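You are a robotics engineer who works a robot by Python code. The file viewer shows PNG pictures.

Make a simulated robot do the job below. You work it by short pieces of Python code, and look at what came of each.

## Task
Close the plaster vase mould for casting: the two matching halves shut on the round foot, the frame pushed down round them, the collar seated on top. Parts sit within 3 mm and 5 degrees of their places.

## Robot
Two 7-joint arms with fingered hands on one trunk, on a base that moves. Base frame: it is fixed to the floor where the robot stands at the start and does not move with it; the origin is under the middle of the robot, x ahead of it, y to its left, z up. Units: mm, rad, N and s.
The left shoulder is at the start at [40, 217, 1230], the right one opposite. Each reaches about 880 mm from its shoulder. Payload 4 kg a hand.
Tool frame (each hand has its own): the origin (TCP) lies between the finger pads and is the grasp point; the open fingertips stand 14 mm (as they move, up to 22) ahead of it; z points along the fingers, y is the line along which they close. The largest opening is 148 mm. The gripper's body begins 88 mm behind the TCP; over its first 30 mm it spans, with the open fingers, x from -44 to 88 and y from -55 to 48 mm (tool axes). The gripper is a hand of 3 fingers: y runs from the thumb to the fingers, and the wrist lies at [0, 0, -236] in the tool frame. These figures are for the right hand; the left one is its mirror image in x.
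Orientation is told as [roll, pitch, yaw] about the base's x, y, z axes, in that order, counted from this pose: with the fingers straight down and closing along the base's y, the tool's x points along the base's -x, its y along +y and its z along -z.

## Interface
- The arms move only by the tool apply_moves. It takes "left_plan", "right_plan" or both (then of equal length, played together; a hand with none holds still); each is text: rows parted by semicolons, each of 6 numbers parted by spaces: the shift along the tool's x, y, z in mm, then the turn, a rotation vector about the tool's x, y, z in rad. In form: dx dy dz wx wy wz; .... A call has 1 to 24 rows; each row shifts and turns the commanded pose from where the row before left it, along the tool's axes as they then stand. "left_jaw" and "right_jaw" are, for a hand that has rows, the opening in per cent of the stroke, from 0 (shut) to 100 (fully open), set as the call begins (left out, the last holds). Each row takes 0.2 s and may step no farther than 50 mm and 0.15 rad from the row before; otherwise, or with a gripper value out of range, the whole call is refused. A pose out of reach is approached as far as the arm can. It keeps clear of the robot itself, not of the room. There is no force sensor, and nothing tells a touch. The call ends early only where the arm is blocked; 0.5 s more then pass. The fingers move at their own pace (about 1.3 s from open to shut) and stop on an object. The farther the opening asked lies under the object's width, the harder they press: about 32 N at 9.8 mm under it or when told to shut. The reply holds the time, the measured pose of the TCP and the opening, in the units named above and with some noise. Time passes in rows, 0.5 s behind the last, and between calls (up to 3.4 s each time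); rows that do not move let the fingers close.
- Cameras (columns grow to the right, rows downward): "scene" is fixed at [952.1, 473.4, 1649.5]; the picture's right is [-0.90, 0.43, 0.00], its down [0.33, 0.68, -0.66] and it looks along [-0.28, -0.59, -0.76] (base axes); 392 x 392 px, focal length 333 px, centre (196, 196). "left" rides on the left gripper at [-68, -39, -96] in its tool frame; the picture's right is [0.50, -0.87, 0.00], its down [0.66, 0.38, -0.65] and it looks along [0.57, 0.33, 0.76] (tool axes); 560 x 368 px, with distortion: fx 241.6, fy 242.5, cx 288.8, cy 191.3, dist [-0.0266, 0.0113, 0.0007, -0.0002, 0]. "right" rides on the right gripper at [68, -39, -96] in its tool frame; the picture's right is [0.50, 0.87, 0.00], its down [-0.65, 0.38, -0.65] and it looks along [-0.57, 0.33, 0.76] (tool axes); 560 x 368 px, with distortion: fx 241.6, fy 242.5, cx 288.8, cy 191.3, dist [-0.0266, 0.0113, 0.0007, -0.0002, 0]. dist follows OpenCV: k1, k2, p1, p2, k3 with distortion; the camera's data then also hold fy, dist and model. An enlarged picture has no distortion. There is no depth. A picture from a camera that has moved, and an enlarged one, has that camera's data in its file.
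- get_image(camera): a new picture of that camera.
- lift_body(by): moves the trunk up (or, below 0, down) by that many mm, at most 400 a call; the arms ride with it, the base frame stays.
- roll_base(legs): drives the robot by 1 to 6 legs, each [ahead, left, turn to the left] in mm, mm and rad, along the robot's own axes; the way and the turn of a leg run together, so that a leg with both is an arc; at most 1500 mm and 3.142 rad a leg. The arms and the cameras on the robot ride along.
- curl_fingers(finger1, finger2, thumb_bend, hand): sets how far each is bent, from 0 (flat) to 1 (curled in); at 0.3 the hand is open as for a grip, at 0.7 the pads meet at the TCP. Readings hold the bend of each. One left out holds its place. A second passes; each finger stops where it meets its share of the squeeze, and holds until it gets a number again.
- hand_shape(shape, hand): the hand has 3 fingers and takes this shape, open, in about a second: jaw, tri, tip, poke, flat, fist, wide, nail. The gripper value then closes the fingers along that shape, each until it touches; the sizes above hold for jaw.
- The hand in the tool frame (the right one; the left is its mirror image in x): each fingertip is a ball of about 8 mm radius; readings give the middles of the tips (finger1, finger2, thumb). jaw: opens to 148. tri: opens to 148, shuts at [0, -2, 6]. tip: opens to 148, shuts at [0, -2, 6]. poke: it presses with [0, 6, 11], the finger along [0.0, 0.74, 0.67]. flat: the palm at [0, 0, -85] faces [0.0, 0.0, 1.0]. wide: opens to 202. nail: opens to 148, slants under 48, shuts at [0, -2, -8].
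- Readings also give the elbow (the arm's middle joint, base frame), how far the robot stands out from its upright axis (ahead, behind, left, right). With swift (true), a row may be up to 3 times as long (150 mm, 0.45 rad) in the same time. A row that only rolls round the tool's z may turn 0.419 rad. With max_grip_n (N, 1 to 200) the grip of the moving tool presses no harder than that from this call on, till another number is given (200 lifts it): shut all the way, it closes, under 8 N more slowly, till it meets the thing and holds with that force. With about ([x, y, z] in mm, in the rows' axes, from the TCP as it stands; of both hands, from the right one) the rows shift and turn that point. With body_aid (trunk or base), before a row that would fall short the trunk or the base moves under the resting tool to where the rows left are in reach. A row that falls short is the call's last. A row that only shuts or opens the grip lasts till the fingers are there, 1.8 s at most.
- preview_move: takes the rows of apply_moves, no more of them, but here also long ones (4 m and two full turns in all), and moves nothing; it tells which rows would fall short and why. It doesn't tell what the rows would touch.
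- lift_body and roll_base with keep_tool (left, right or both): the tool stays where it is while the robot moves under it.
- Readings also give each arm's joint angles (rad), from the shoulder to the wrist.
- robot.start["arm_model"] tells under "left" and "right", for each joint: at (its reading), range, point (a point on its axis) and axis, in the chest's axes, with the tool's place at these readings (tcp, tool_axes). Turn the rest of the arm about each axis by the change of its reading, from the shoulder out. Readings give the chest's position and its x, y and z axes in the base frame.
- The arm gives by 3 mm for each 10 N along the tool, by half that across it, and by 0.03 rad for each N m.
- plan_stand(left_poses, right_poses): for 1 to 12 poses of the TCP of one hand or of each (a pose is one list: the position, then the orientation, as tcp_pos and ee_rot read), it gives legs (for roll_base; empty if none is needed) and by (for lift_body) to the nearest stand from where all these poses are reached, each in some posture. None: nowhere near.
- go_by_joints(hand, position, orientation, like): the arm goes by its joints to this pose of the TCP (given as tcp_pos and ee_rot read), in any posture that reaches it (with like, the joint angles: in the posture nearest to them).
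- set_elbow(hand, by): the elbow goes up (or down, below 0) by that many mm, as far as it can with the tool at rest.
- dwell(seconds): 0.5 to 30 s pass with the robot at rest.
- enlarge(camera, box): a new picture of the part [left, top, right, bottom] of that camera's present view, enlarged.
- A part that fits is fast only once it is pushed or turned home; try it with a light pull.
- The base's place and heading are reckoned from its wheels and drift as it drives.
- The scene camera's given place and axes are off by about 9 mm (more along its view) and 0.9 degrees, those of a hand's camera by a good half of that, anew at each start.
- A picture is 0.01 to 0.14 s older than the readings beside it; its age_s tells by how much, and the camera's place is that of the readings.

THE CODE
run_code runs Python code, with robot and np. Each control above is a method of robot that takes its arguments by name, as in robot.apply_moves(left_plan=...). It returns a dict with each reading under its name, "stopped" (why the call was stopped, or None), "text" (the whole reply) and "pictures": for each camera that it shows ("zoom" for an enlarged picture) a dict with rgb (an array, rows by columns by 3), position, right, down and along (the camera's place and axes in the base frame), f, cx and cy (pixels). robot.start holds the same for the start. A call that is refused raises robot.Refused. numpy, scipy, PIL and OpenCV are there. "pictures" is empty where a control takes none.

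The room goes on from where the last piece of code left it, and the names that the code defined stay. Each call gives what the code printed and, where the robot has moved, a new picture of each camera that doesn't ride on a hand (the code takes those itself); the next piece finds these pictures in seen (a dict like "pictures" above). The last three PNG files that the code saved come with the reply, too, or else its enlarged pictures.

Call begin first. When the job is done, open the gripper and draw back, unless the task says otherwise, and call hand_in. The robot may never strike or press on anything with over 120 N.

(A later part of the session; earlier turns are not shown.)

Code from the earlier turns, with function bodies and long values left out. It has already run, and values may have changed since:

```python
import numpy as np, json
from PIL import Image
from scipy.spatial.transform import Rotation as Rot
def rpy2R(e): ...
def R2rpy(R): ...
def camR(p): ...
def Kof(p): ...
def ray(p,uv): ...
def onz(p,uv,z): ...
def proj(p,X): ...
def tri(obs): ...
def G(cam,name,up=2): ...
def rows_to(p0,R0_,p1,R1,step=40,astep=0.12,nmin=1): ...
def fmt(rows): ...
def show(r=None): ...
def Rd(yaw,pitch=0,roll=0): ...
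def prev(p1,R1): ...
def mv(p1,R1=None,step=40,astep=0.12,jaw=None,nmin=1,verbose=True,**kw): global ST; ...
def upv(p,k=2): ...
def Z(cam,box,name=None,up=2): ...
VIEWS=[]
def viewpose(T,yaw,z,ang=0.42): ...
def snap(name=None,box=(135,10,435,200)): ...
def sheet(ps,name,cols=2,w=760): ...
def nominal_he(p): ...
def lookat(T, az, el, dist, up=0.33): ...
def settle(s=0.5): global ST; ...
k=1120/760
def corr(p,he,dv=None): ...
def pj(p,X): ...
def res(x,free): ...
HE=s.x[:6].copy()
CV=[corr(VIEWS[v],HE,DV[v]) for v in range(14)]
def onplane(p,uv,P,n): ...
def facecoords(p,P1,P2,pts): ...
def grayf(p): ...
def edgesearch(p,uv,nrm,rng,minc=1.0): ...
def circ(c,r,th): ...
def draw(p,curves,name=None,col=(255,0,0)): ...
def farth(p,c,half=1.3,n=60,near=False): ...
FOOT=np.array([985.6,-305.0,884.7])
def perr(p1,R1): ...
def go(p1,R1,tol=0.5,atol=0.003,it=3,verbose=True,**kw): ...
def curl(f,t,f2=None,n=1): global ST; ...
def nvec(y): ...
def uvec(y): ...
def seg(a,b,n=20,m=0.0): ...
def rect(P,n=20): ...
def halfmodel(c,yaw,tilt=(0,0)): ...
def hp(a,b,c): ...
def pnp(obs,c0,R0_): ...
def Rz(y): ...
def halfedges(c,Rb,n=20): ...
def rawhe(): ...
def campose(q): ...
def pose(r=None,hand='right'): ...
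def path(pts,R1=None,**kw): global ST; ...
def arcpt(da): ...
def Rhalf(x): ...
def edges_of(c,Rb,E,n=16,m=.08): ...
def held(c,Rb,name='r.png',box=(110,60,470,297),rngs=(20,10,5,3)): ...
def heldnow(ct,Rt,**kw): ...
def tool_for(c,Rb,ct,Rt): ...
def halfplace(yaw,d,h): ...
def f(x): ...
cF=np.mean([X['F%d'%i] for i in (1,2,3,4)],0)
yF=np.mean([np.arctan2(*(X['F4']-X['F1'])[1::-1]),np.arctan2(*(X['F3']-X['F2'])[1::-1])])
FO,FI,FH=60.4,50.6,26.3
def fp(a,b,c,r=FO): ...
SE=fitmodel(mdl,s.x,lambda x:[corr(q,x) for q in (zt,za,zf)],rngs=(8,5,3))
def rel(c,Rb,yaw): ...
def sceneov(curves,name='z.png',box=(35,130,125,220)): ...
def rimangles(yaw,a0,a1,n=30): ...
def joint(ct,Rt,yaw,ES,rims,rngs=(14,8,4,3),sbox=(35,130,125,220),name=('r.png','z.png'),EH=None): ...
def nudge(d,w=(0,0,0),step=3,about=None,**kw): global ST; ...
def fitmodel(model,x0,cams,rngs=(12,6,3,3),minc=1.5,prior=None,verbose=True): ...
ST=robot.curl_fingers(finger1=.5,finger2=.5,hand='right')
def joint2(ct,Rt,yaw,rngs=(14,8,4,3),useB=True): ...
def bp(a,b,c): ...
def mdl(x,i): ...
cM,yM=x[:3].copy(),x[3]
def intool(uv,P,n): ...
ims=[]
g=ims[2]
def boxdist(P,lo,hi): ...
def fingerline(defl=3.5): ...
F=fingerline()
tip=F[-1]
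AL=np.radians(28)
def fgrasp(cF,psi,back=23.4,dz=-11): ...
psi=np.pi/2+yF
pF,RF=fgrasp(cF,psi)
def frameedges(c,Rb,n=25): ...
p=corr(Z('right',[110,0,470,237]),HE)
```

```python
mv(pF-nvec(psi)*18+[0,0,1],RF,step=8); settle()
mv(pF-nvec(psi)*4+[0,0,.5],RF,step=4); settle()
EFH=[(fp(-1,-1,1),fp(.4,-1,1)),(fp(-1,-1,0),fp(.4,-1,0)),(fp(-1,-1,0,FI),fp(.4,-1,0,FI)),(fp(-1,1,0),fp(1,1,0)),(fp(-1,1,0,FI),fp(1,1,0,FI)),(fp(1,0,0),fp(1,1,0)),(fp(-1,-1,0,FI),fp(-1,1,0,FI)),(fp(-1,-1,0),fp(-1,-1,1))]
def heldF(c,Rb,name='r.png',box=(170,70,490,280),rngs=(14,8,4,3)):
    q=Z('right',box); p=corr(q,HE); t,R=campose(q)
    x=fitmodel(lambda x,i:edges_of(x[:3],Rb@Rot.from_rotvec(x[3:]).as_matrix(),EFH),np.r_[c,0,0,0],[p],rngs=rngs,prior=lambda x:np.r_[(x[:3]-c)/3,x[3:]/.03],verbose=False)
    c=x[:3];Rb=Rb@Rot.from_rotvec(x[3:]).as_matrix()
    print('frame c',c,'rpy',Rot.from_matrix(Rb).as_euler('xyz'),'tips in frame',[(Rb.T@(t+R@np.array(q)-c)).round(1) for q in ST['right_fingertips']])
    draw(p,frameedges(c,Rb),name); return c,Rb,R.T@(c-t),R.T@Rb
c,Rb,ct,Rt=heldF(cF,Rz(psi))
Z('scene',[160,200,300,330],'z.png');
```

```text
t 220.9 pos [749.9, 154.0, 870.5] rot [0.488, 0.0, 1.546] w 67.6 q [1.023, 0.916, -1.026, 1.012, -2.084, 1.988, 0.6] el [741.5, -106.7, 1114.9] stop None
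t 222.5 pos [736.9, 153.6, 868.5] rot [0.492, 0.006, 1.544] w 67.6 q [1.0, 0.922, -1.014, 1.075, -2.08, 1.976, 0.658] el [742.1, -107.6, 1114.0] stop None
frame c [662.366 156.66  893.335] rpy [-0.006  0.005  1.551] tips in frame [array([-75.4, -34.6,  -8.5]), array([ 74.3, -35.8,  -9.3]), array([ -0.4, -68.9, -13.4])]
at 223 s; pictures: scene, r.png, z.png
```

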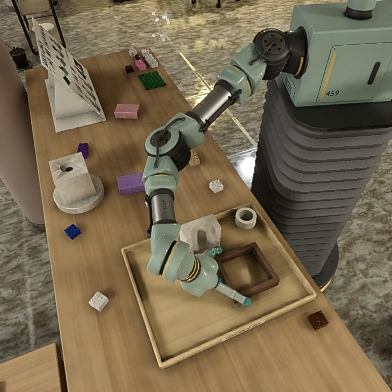

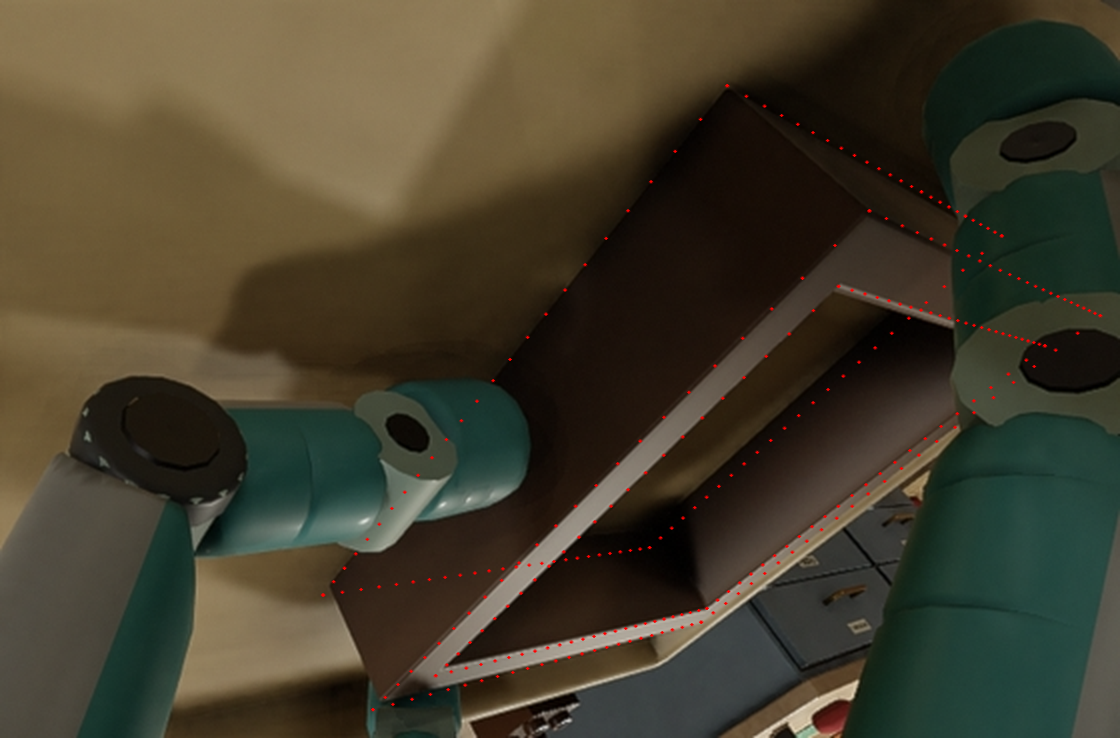

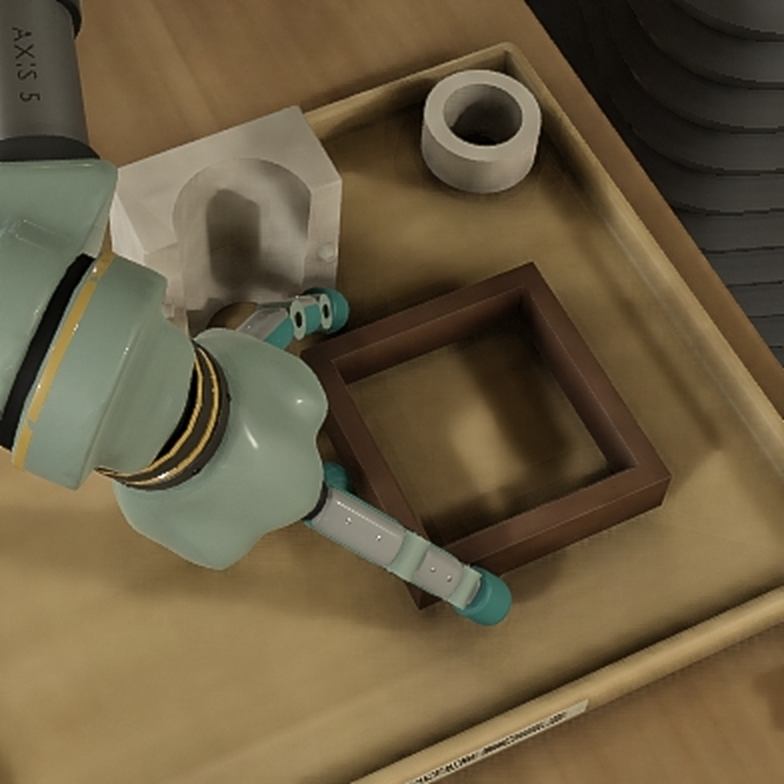

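```python
EFH=[(fp(-1,-1,1),fp(-.1,-1,1)),(fp(-1,-1,0),fp(1,-1,0)),(fp(-1,-1,0,FI),fp(1,-1,0,FI)),(fp(-.4,1,0),fp(1,1,0)),(fp(-.4,1,0,FI),fp(1,1,0,FI)),(fp(1,0,0),fp(1,1,0)),(fp(1,-1,0,FI),fp(1,1,0,FI)),(fp(1,-1,0),fp(1,-1,1)),(fp(-1,-1,1),fp(-1,0,1)),(fp(1,-1,0),fp(1,-1,1))]
c,Rb,ct,Rt=heldF(cF,Rz(psi),rngs=(10,6,4,3))
t,R=pose(); gap=-(Rb.T@(t+R@np.array(ST['right_fingertips'][2])-c))[1]-FO-7; print('gap',gap)
nudge(nvec(psi)*min(max(gap,0),6),step=1.5)
c,Rb,ct,Rt=heldF(c,Rb,name='r0.png')
for b in (.30,.335,.42):
    ST=robot.curl_fingers(finger1=b,finger2=b,hand='right'); settle(); print(ST['right_bend'],ST['right_fingertips'])
c,Rb,ct,Rt=heldF(c,Rb,rngs=(25,14,8,4,3))
Z('scene',[160,200,300,330],'z.png');
```

```text
frame c [659.077 157.736 892.317] rpy [-0.     0.001  1.538] tips in frame [array([-76. , -38.9,  -7. ]), array([ 73.8, -38.3,  -8.4]), array([ -0.6, -72.3, -12. ])]
gap 4.936385018000728
moved [-5.906 -0.341  1.573] asked [-4.935  0.129  0.   ] rot [ 0.002  0.001 -0.001]
frame c [659.008 155.825 893.923] rpy [-0.002  0.017  1.587] tips in frame [array([-76.1, -29.3,  -8.4]), array([ 73.6, -36.1,  -7.1]), array([ -2.4, -66.3, -12.8])]
[0.3, 0.3, 0.82] [[70.8, 41.3, 6.3], [-71.2, 40.5, 5.0], [0.1, 11.2, -8.0]]
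[0.33, 0.32, 0.83] [[65.2, 40.3, 4.7], [-69.5, 38.8, 4.0], [-0.8, 9.3, -5.6]]
[0.34, 0.33, 0.82] [[66.1, 36.6, 4.9], [-67.0, 37.0, 4.4], [-0.8, 9.3, -5.6]]
frame c [663.419 154.426 896.863] rpy [0.03  0.041 1.609] tips in frame [array([-65.5, -30.1, -16.9]), array([ 67.3, -38.3, -11.3]), array([ -0.5, -63.4, -17.1])]
at 230 s; pictures: scene, r0.png, r.png, z.png
```

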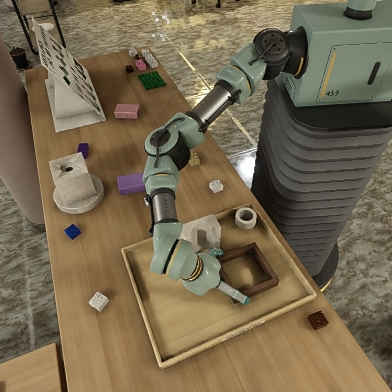

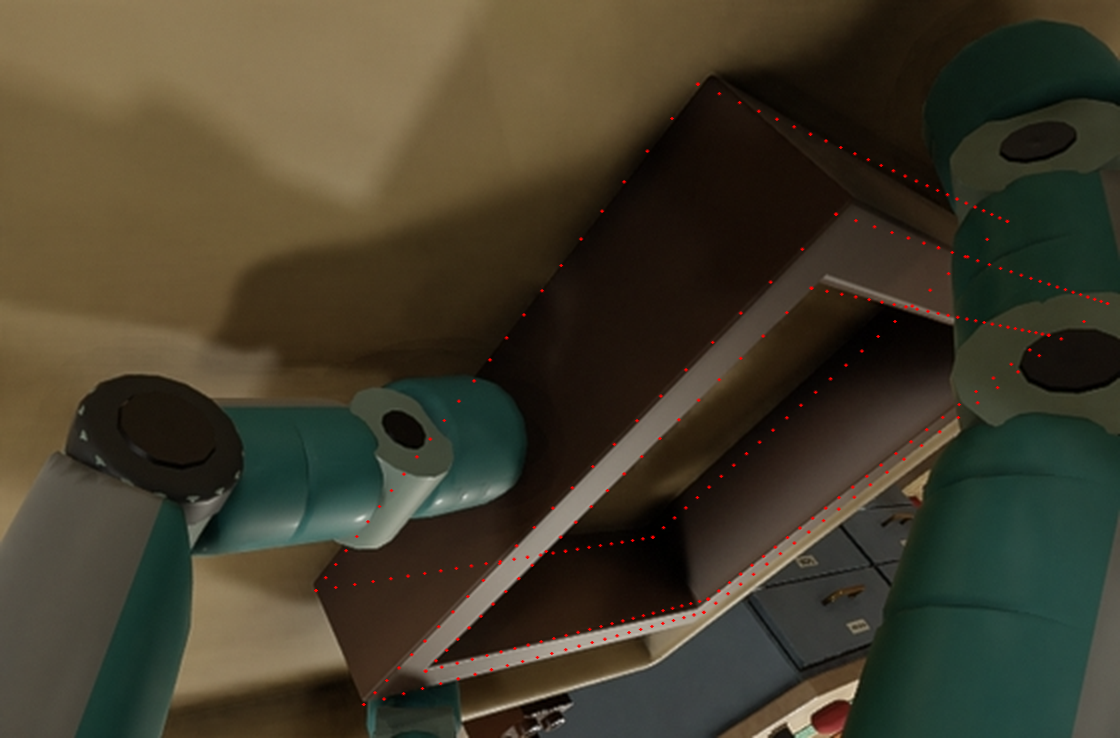

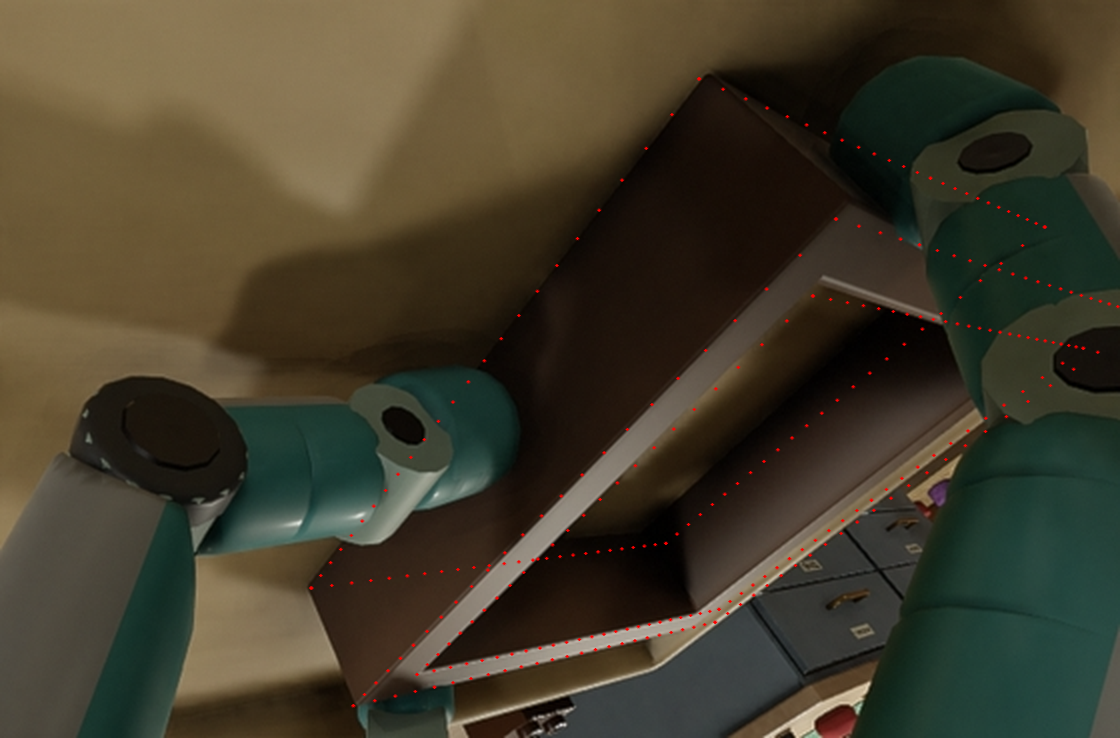

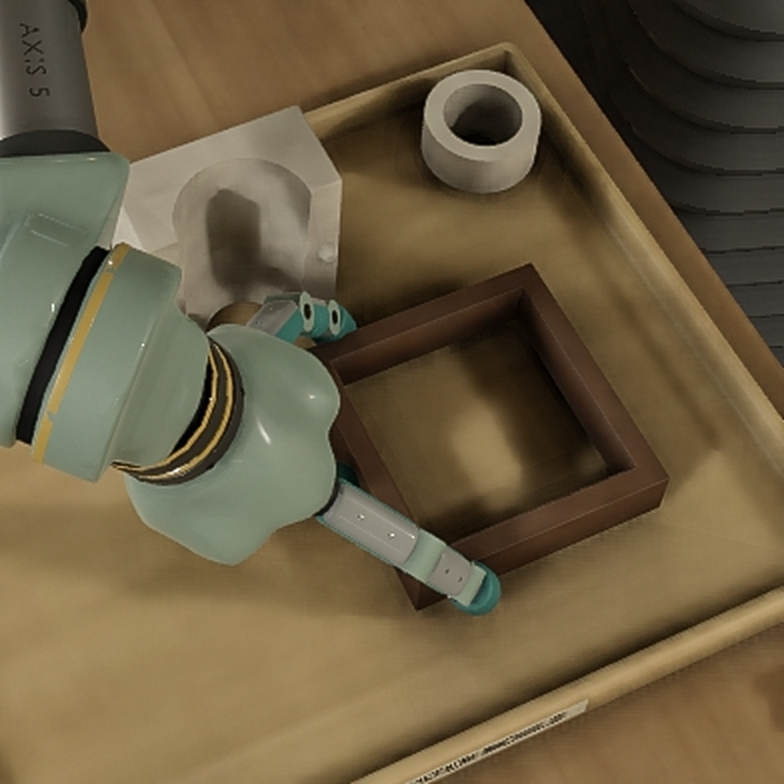

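```python
nudge([0,0,15],step=4); settle(); print(ST['right_fingertips'])
q=Z('right',(170,70,490,280),'r.png'); p=corr(q,HE)
qs=corr(Z('scene',[160,200,300,330],'z.png'),SE)
```

```text
moved [ 0.727 -0.022 16.414] asked [ 0.  0. 15.] rot [-0.001 -0.002 -0.001]
[[66.1, 36.6, 4.9], [-66.8, 35.8, 4.0], [-0.8, 9.3, -5.6]]
at 232 s; pictures: scene, r.png, z.png
```

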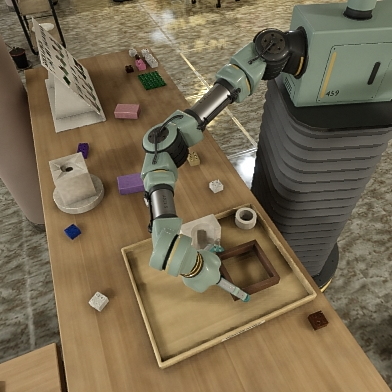

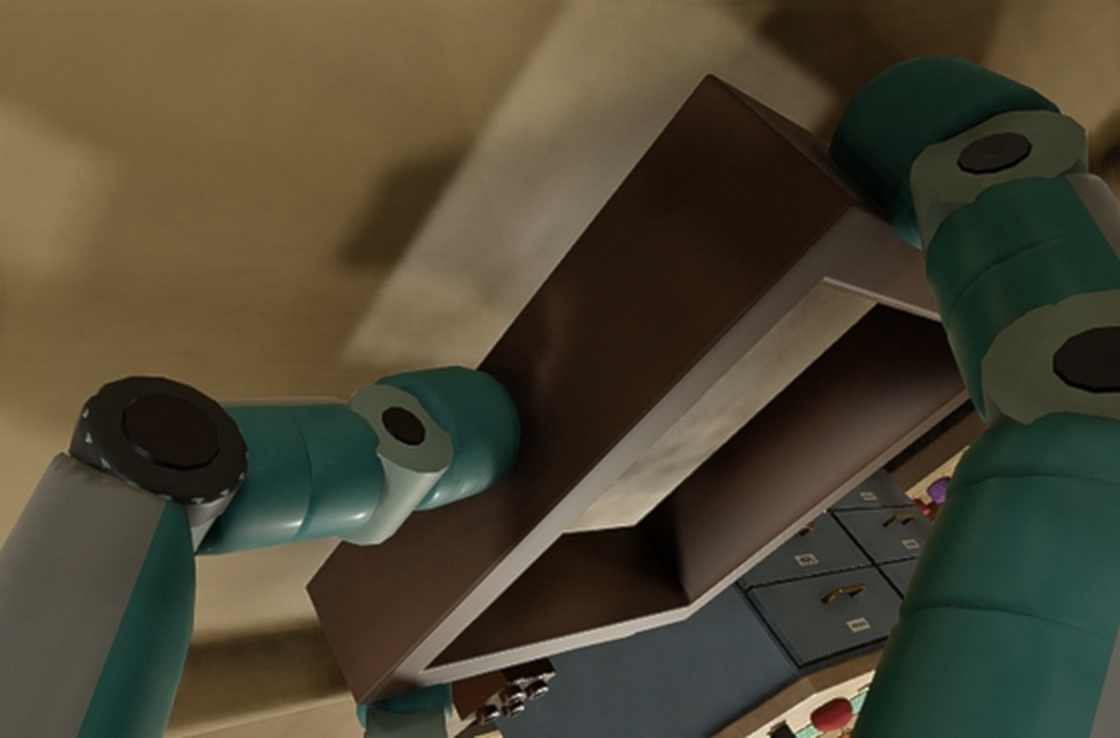

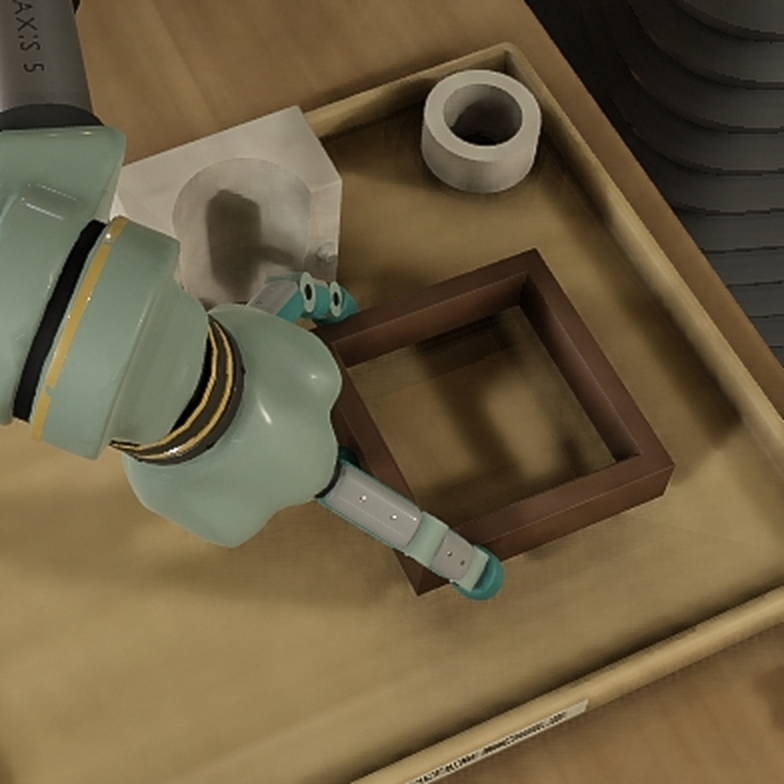

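```python
oh=[(fp(-1,-1,1),(709,74)),(fp(-1,-1,0),(852,206)),(fp(1,-1,1),(306,587)),(fp(1,-1,0),(358,704)),(fp(-1,-1,0,FI),(825,279)),(fp(1,-1,0,FI),(423,672)),(fp(1,1,0),(690,614)),(fp(1,1,0,FI),(690,603)),(fp(1,1,1,FI),(636,524))]
os_=[(fp(-1,1,0),(536,248)),(fp(1,1,0),(675,464)),(fp(1,1,1),(664,493)),(fp(1,-1,1),(418,596)),(fp(-1,1,0,FI),(527,272)),(fp(1,1,0,FI),(641,454))]
c1,Rb1=pnp([(qs,P,uv) for P,uv in os_],cF+[0,0,15],Rz(psi)); print(c1,Rot.from_matrix(Rb1).as_euler('xyz'))
c,Rb=pnp([(p,P,uv) for P,uv in oh],cF+[0,0,15],Rz(psi)); print(c,Rot.from_matrix(Rb).as_euler('xyz'))
t,R=campose(q); ct,Rt=R.T@(c-t),R.T@Rb; print(t,ST['right_tcp_pos'])
print('tips in frame',[(Rb.T@(t+R@np.array(v)-c)).round(1) for v in ST['right_fingertips']])
draw(p,frameedges(c,Rb),'r.png'); draw(qs,frameedges(c,Rb),'z.png');
```

```text
res [-0.4  0.4 -1.1  0.5  0.1 -0.1 -0.1  0.1  0.4 -0.4  1.1 -0.4]
[658.094 156.936 902.612] [0.002 0.001 1.531]
res [ 1.8  2.3  0.7 -2.8  1.1  2.9 -0.8  0.9 -3.   0.2 -2.9 -1.5 -3.4  0.5  2.1 -2.2  2.1 -0.4]
[659.794 157.362 908.007] [-0.03   0.008  1.545]
[732.46  154.667 884.939] [732.0, 155.3, 885.5]
tips in frame [array([-66.7, -37.7, -11.6]), array([ 66.2, -38.9, -10.9]), array([  0.2, -66.7, -15.8])]
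at 232 s; pictures: r.png, z.png
```

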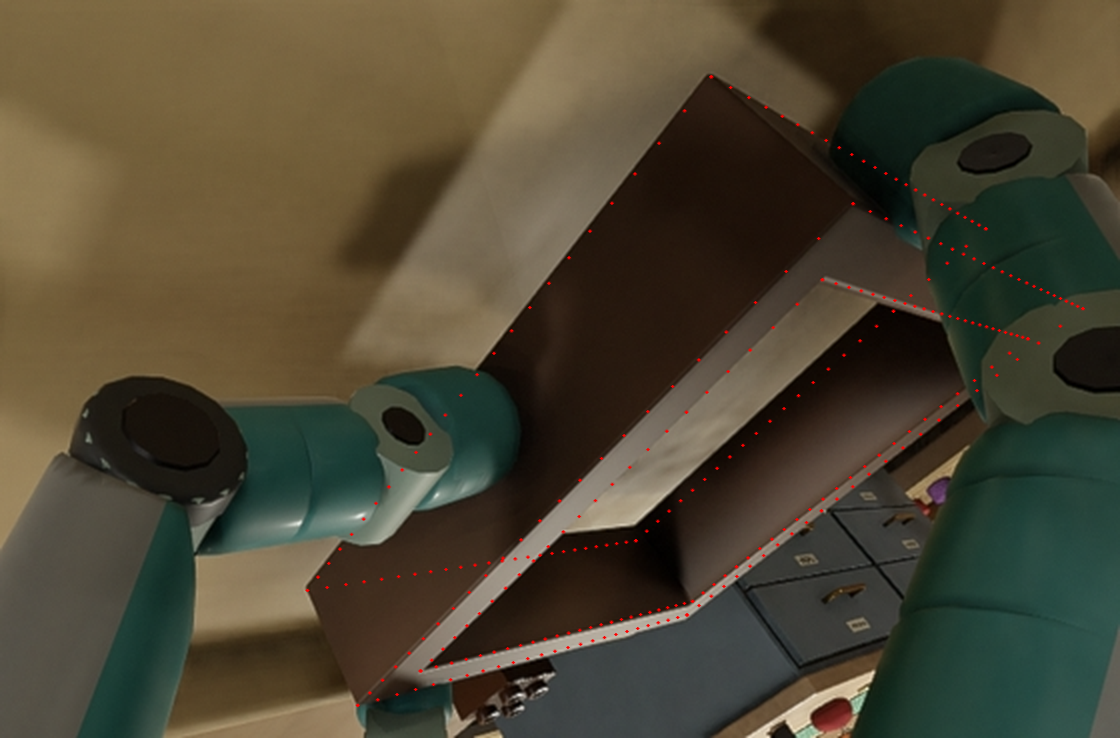

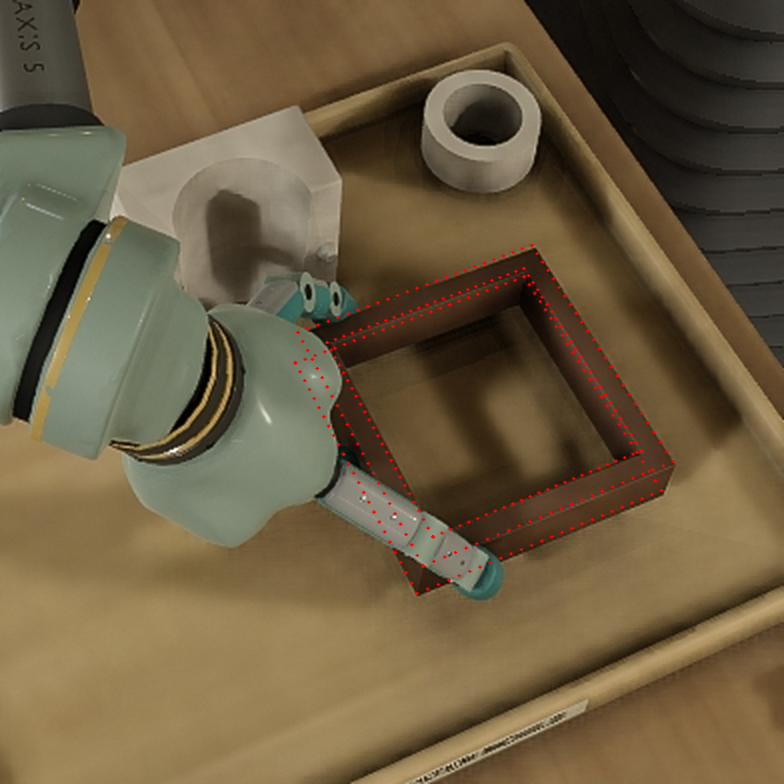

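```python
def bright(p,name,g=0.5):
    a=(255*(p['rgb']/255.)**g).astype(np.uint8); a=np.clip((a.astype(float)-40)*1.5,0,255).astype(np.uint8); Image.fromarray(a).save(name)
z1=Z('right',(315,190,415,265)); bright(z1,'z1.png')
z2=Z('scene',(222,236,287,301)); bright(z2,'z2.png')
im=VIEWS[11]['rgb'][240:600,0:540]; bright({'rgb':np.array(Image.fromarray(im).resize((1080,720),Image.LANCZOS))},'z3.png')
```

```text
at 232 s; pictures: z1.png, z2.png, z3.png
```

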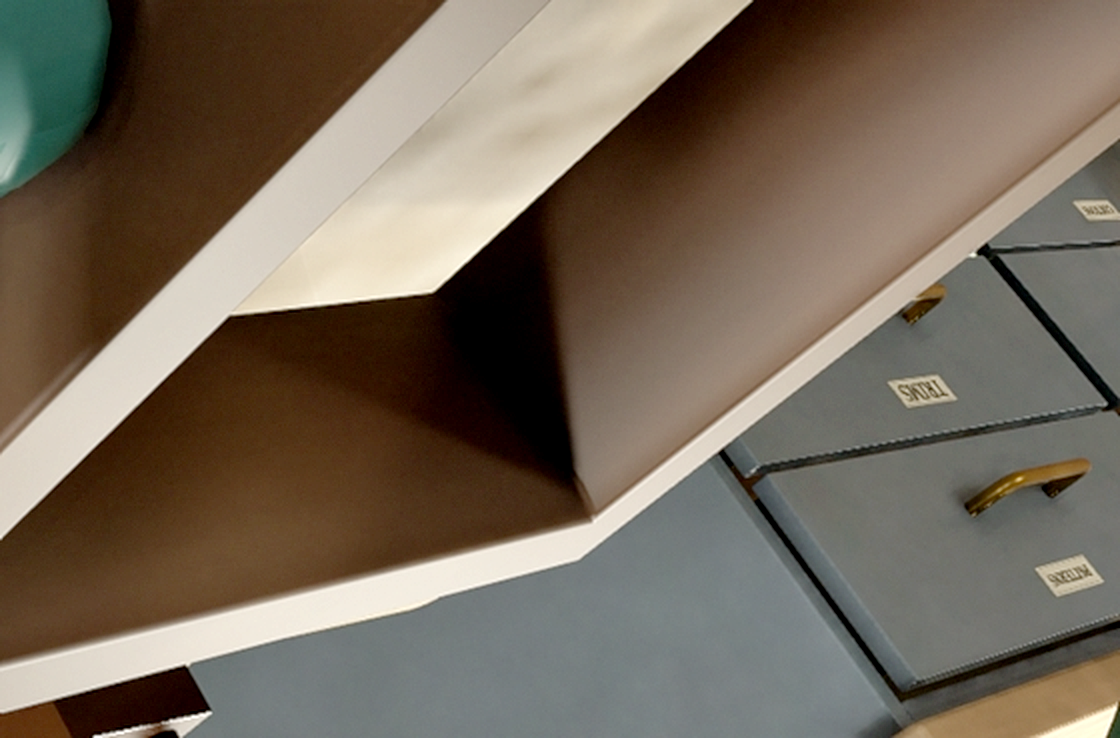

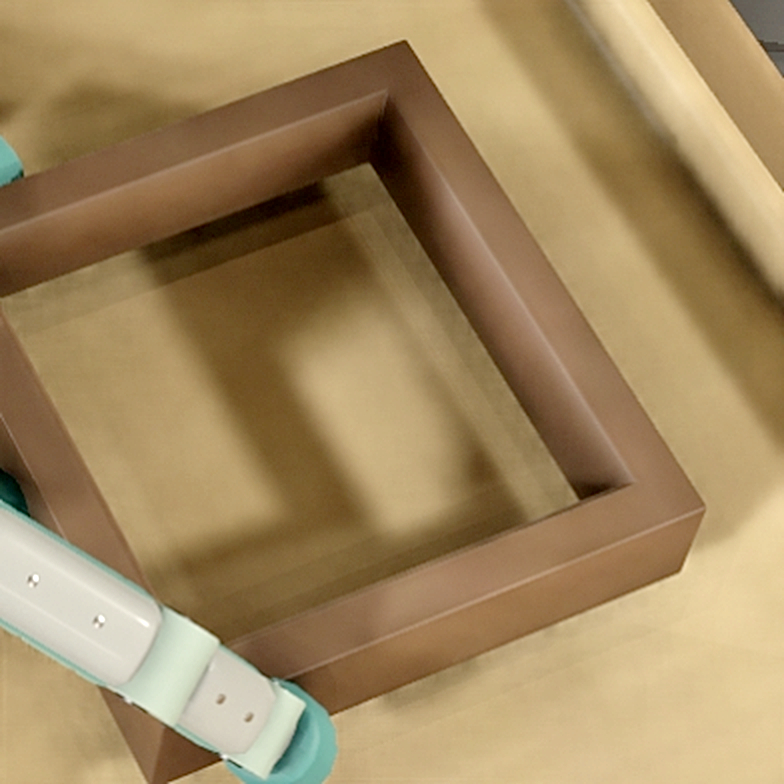

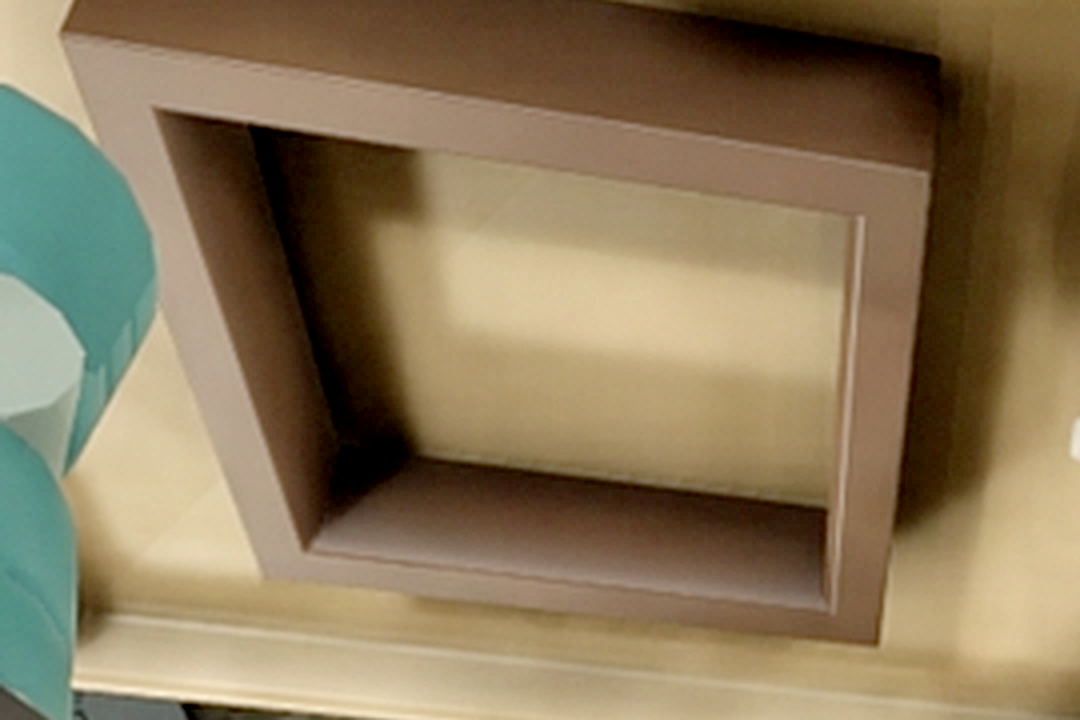

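```python
cM=np.array([985.7,-304.8,984.2]); yM=0.002
def fplace(h,dx=0,dy=0): return cM+[dx,dy,FH+h],Rz(np.pi+yM)
t,R=pose()
mv(t+[0,0,140],R,step=15)
p1,R1=tool_for(*fplace(38),ct,Rt); print(p1,R2rpy(R1)); prev(p1,R1)
mv(p1,R1,step=22,astep=.07); settle()
mv(*tool_for(*fplace(12),ct,Rt),step=6); settle()
def blockedges(c,Rb,n=25):
    T=[c+Rb@bp(a,b,0) for a,b in((-1,-1),(-1,1),(1,1),(1,-1))];B=[c+Rb@bp(a,b,1) for a,b in((-1,-1),(-1,1),(1,1),(1,-1))]
    return [rect(T,n)]+[seg(a,b,n) for a,b in zip(T,B)]
q=Z('right',(170,40,490,280)); p=corr(q,HE); t,R=campose(q); print(t,ST['right_fingertips'])
draw(p,frameedges(t+R@ct,R@Rt)+blockedges(cM,Rz(yM)),'r.png')
qs=sceneov(frameedges(t+R@ct,R@Rt)+blockedges(cM,Rz(yM)),box=(25,120,125,220))
```

```text
t 234.7 pos [730.1, 155.6, 1025.8] rot [0.484, 0.006, 1.543] w 57.0 q [1.323, 1.016, -1.107, 1.244, -2.119, 2.285, 0.7] el [762.4, -116.9, 1190.5] stop None
[ 986.168 -232.801 1023.286] [ 0.514 -0.002 -3.14 ]
every row is in reach
right fingertips at the last pose, as now bent (base frame): [[1051.0, -268.0, 1034.0], [918.0, -266.0, 1035.0], [985.0, -239.0, 1030.0]]
t 239.8 pos [986.0, -231.9, 1018.6] rot [0.515, -0.009, -3.133] w 57.0 q [2.117, 1.522, -2.197, 1.105, -2.782, 2.388, -1.735] el [765.6, -295.2, 1242.4] stop None
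t 242.3 pos [987.0, -233.4, 996.8] rot [0.511, 0.002, -3.137] w 57.0 q [2.039, 1.525, -2.187, 1.108, -2.667, 2.265, -1.621] el [763.1, -299.9, 1239.6] stop None
[ 986.418 -232.55   997.857] [[66.1, 36.6, 4.9], [-66.8, 35.8, 4.0], [-0.8, 9.3, -5.6]]
at 243 s; pictures: scene, r.png, z.png
```

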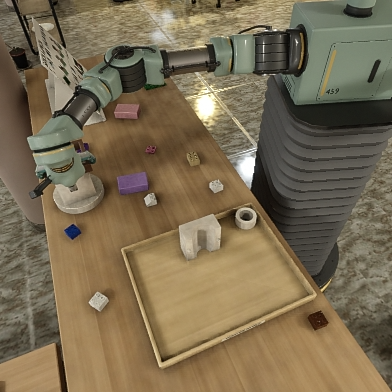

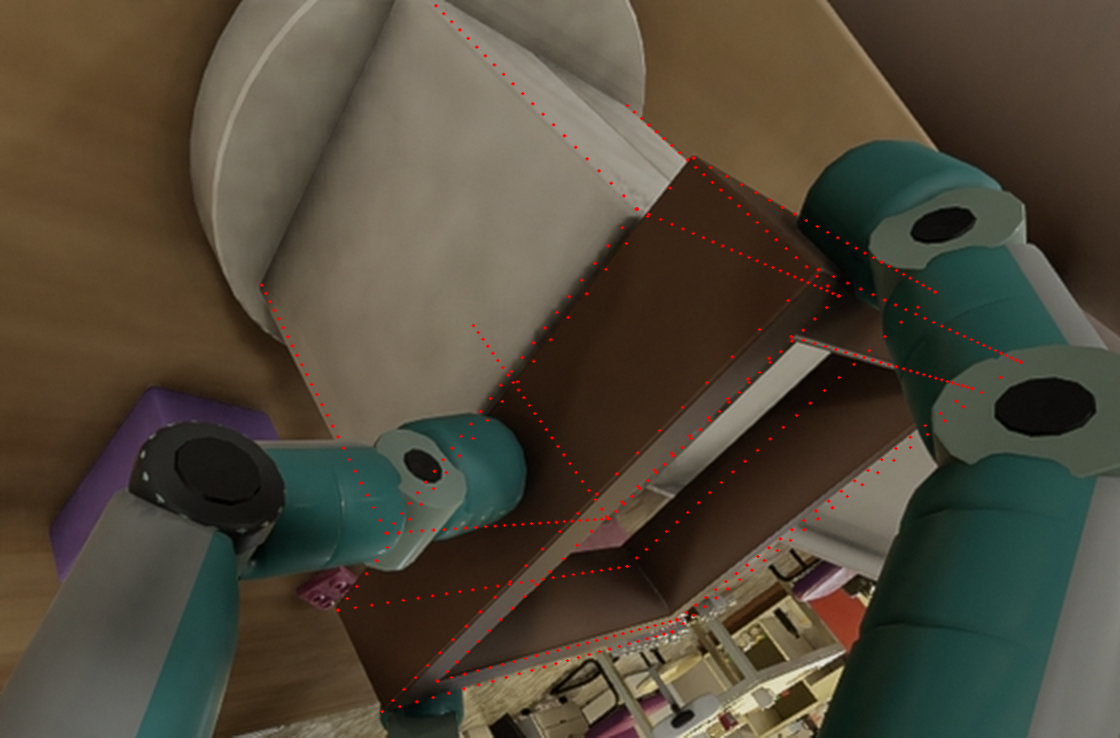

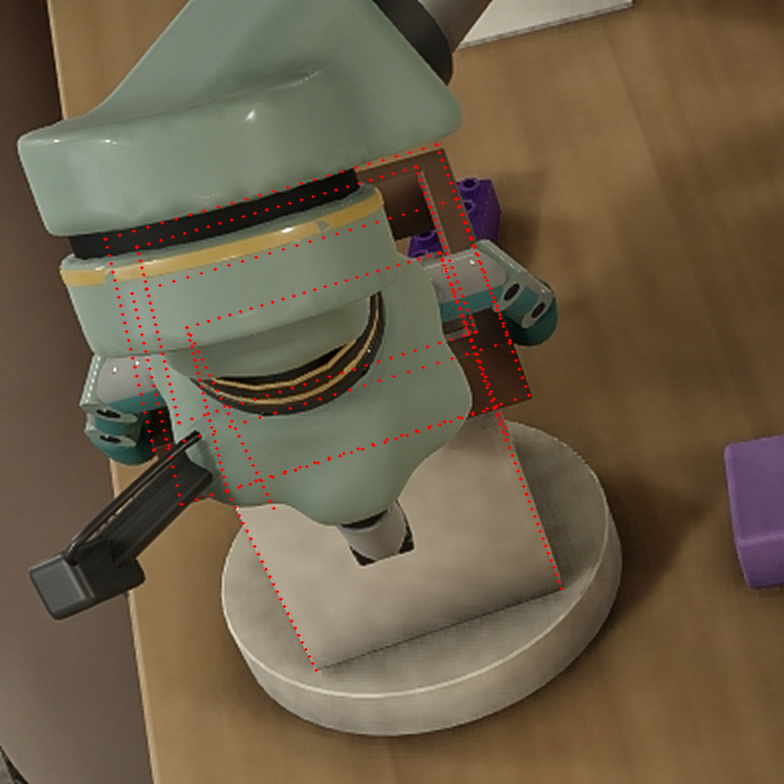

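```python
EFH=[(fp(-1,-1,1),fp(-.1,-1,1)),(fp(1,-1,0),fp(1,-1,1)),(fp(-1,-1,1),fp(-1,-.6,1)),(fp(-1,-1,0,FI),fp(-.1,-1,0,FI)),(fp(-.2,1,0),fp(1,1,0)),(fp(1,-.3,0),fp(1,1,0)),(fp(-1,-1,0),fp(1,-1,0)),(fp(-1,-1,0,FI),fp(-1,-.5,0,FI))]
ESF=[(fp(1,1,0),fp(.5,1,0)),(fp(1,1,0),fp(1,.4,0)),(fp(1,-1,1),fp(.6,-1,1)),(fp(1,-1,0),fp(1,-1,1))]
RM=Rz(np.pi+yM)
def jointF(ct,Rt,EMH,rim=True,rngs=(12,7,4,3),box=(110,0,510,290),usescene=True):
    q=Z('right',box); t,R=campose(q); c0=t+R@ct; Rb0=R@Rt
    qs=corr(Z('scene',(25,120,125,220)),SE); ta=rimangles(np.pi,-110,-45)
    def mdl(x,i):
        Rb=Rb0@Rot.from_rotvec(x[3:6]).as_matrix()
        if i==0:
            L=[edges_of(x[:3],Rb,EFH),edges_of(cM,RM,EMH,24)]
            if rim: L.append((circ([*FOOT[:2],861],75,ta),circ([*FOOT[:2],861],75,ta+.01)))
            return np.vstack([l[0] for l in L]),np.vstack([l[1] for l in L])
        return edges_of(x[:3],Rb,ESF)
    cams=lambda x:[corr(q,HE,x[6:12])]+([qs] if usescene else [])
    grayf(q);grayf(qs)
    x=fitmodel(mdl,np.r_[c0,np.zeros(9)],cams,rngs=rngs,prior=lambda x:np.r_[(x[:3]-c0)/2,x[3:6]/.02,x[6:9]/.8,x[9:12]/.001],verbose=False)
    c=x[:3];Rb=Rb0@Rot.from_rotvec(x[3:6]).as_matrix()
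    b=c+Rb@[0,0,-FH]
    print('frame bottom - mould top',(b-cM).round(1),'rot(world)',Rot.from_matrix(Rb@RM.T).as_rotvec(),'cam corr',x[6:12])
    draw(cams(x)[0],[mdl(x,0)[0]],'r.png'); draw(qs,[mdl(x,1)[0]],'z.png')
    tc=t+x[6:9]
    return c,Rb,R.T@(c-tc),R.T@Rb
EMH=[(bp(1,-1,.5),bp(1,-1,1)),(bp(-1,-1,1),bp(1,-1,1)),(bp(-1,-1,1),bp(-1,1,1)),(bp(-1,1,1),bp(-1,1,.7)),(bp(-1,-1,0.05),bp(-1,-1,1))]
c,Rb,ct,Rt=jointF(ct,Rt,EMH)
```

```text
frame bottom - mould top [-0.  -1.7 10.2] rot(world) [ 0.005 -0.015 -0.018] cam corr [ 0.189 -1.116 -1.864  0.001 -0.    -0.001]
at 243 s; pictures: r.png, z.png
```

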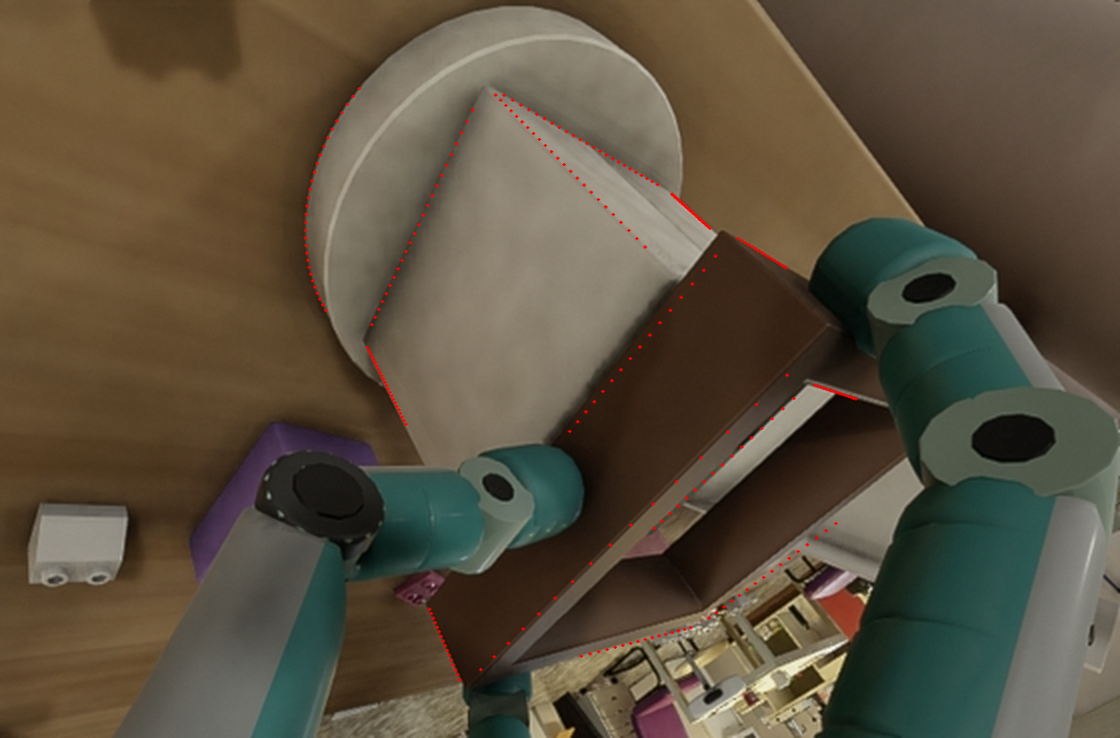

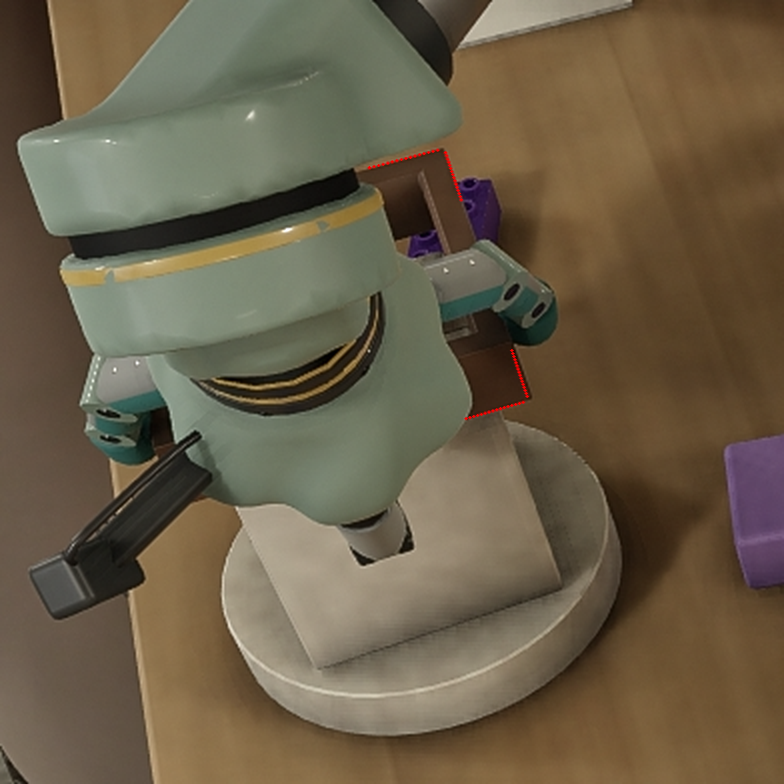

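```python
q=Z('right',(240,70,450,285),up=3); bright(q,'r.png',0.6)
```

```text
at 243 s; pictures: r.png
```

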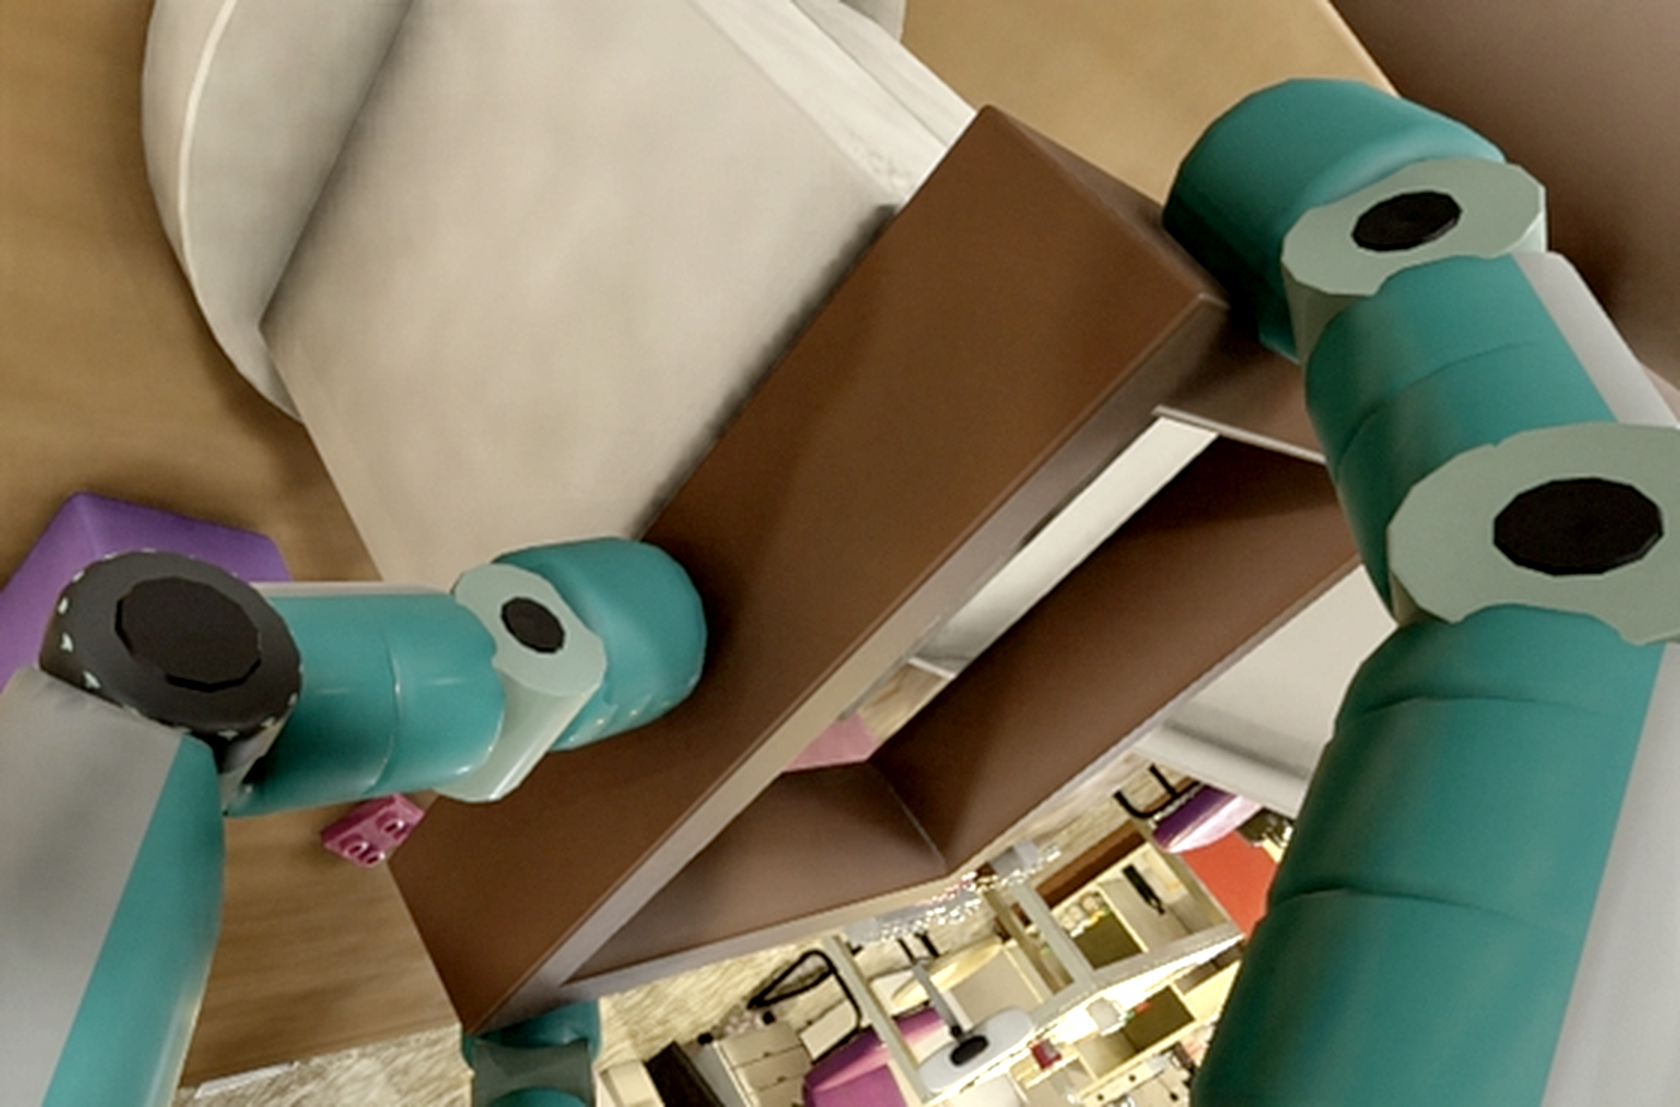

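```python
p=corr(q,HE); t,R=campose(q)
oh=[(fp(-1,-1,1),(988,104)),(fp(-1,-1,0),(1203,296)),(fp(1,-1,1),(386,864)),(fp(1,-1,0),(466,1036)),(fp(-1,-1,0,FI),(1157,407)),(fp(1,-1,0,FI),(560,987)),(fp(1,1,0),(947,891)),(fp(1,1,0,FI),(948,874)),(np.array([48,48,-23.8]),(869,762))]
c,Rb=pnp([(p,P,uv) for P,uv in oh],c,Rb); ct,Rt=R.T@(c-t),R.T@Rb
print((c+Rb@[0,0,-FH]-cM),Rot.from_matrix(Rb@RM.T).as_rotvec())
print('tips in frame',[(Rb.T@(t+R@np.array(v)-c)).round(1) for v in ST['right_fingertips']])
print(pj(p,[cM+RM@bp(1,-1,1),cM+RM@bp(-1,-1,0),cM+RM@bp(1,0,0)]))
def jointM(ct,Rt,EMH,rim=True,rngs=(12,7,4,3),box=(110,0,510,290)):
    q=Z('right',box); t,R=campose(q); ta=rimangles(np.pi,-110,-45)
    def mdl(x,i):
        L=[edges_of(cM,RM,EMH,24)]
        if rim: L.append((circ([*FOOT[:2],861],75,ta),circ([*FOOT[:2],861],75,ta+.01)))
        return np.vstack([l[0] for l in L]),np.vstack([l[1] for l in L])
    grayf(q)
    x=fitmodel(mdl,np.zeros(6),lambda x:[corr(q,HE,x)],rngs=rngs,prior=lambda x:np.r_[x[:3]/.8,x[3:]/.001],verbose=False)
    c=t+x[:3]+R@ct; Rb=R@Rt
    print('frame bottom - mould top',(c+Rb@[0,0,-FH]-cM).round(1),'rot',Rot.from_matrix(Rb@RM.T).as_rotvec(),'cam corr',x,'tcp-cam',np.array(ST['right_tcp_pos'])-t)
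    draw(corr(q,HE,x),[mdl(x,0)[0]]+frameedges(c,Rb),'r.png')
    return c,Rb
c,Rb=jointM(ct,Rt,EMH)
qs=sceneov(frameedges(c,Rb),box=(25,120,125,220))
```

```text
res [ 1.5  1.6  0.7 -0.6  0.9  3.5 -0.9  1.1 -2.1 -0.9 -2.5 -2.4 -6.   0.2  1.7 -2.5  8.6  0.4]
[ 0.483  0.725 10.883] [ 0.03  -0.002 -0.001]
tips in frame [array([-66.6, -37.9, -11.2]), array([ 66.3, -38.6, -10.5]), array([  0.5, -66.5, -16.1])]
[[261.816 321.141]
 [891.652 193.575]
 [685.083 723.906]]
frame bottom - mould top [ 0.8 -0.3  9.3] rot [ 0.03  -0.002 -0.001] cam corr [ 0.271 -0.995 -1.618  0.     0.    -0.001] tcp-cam [ 0.482 -0.85  -1.157]
at 243 s; pictures: r.png, z.png
```

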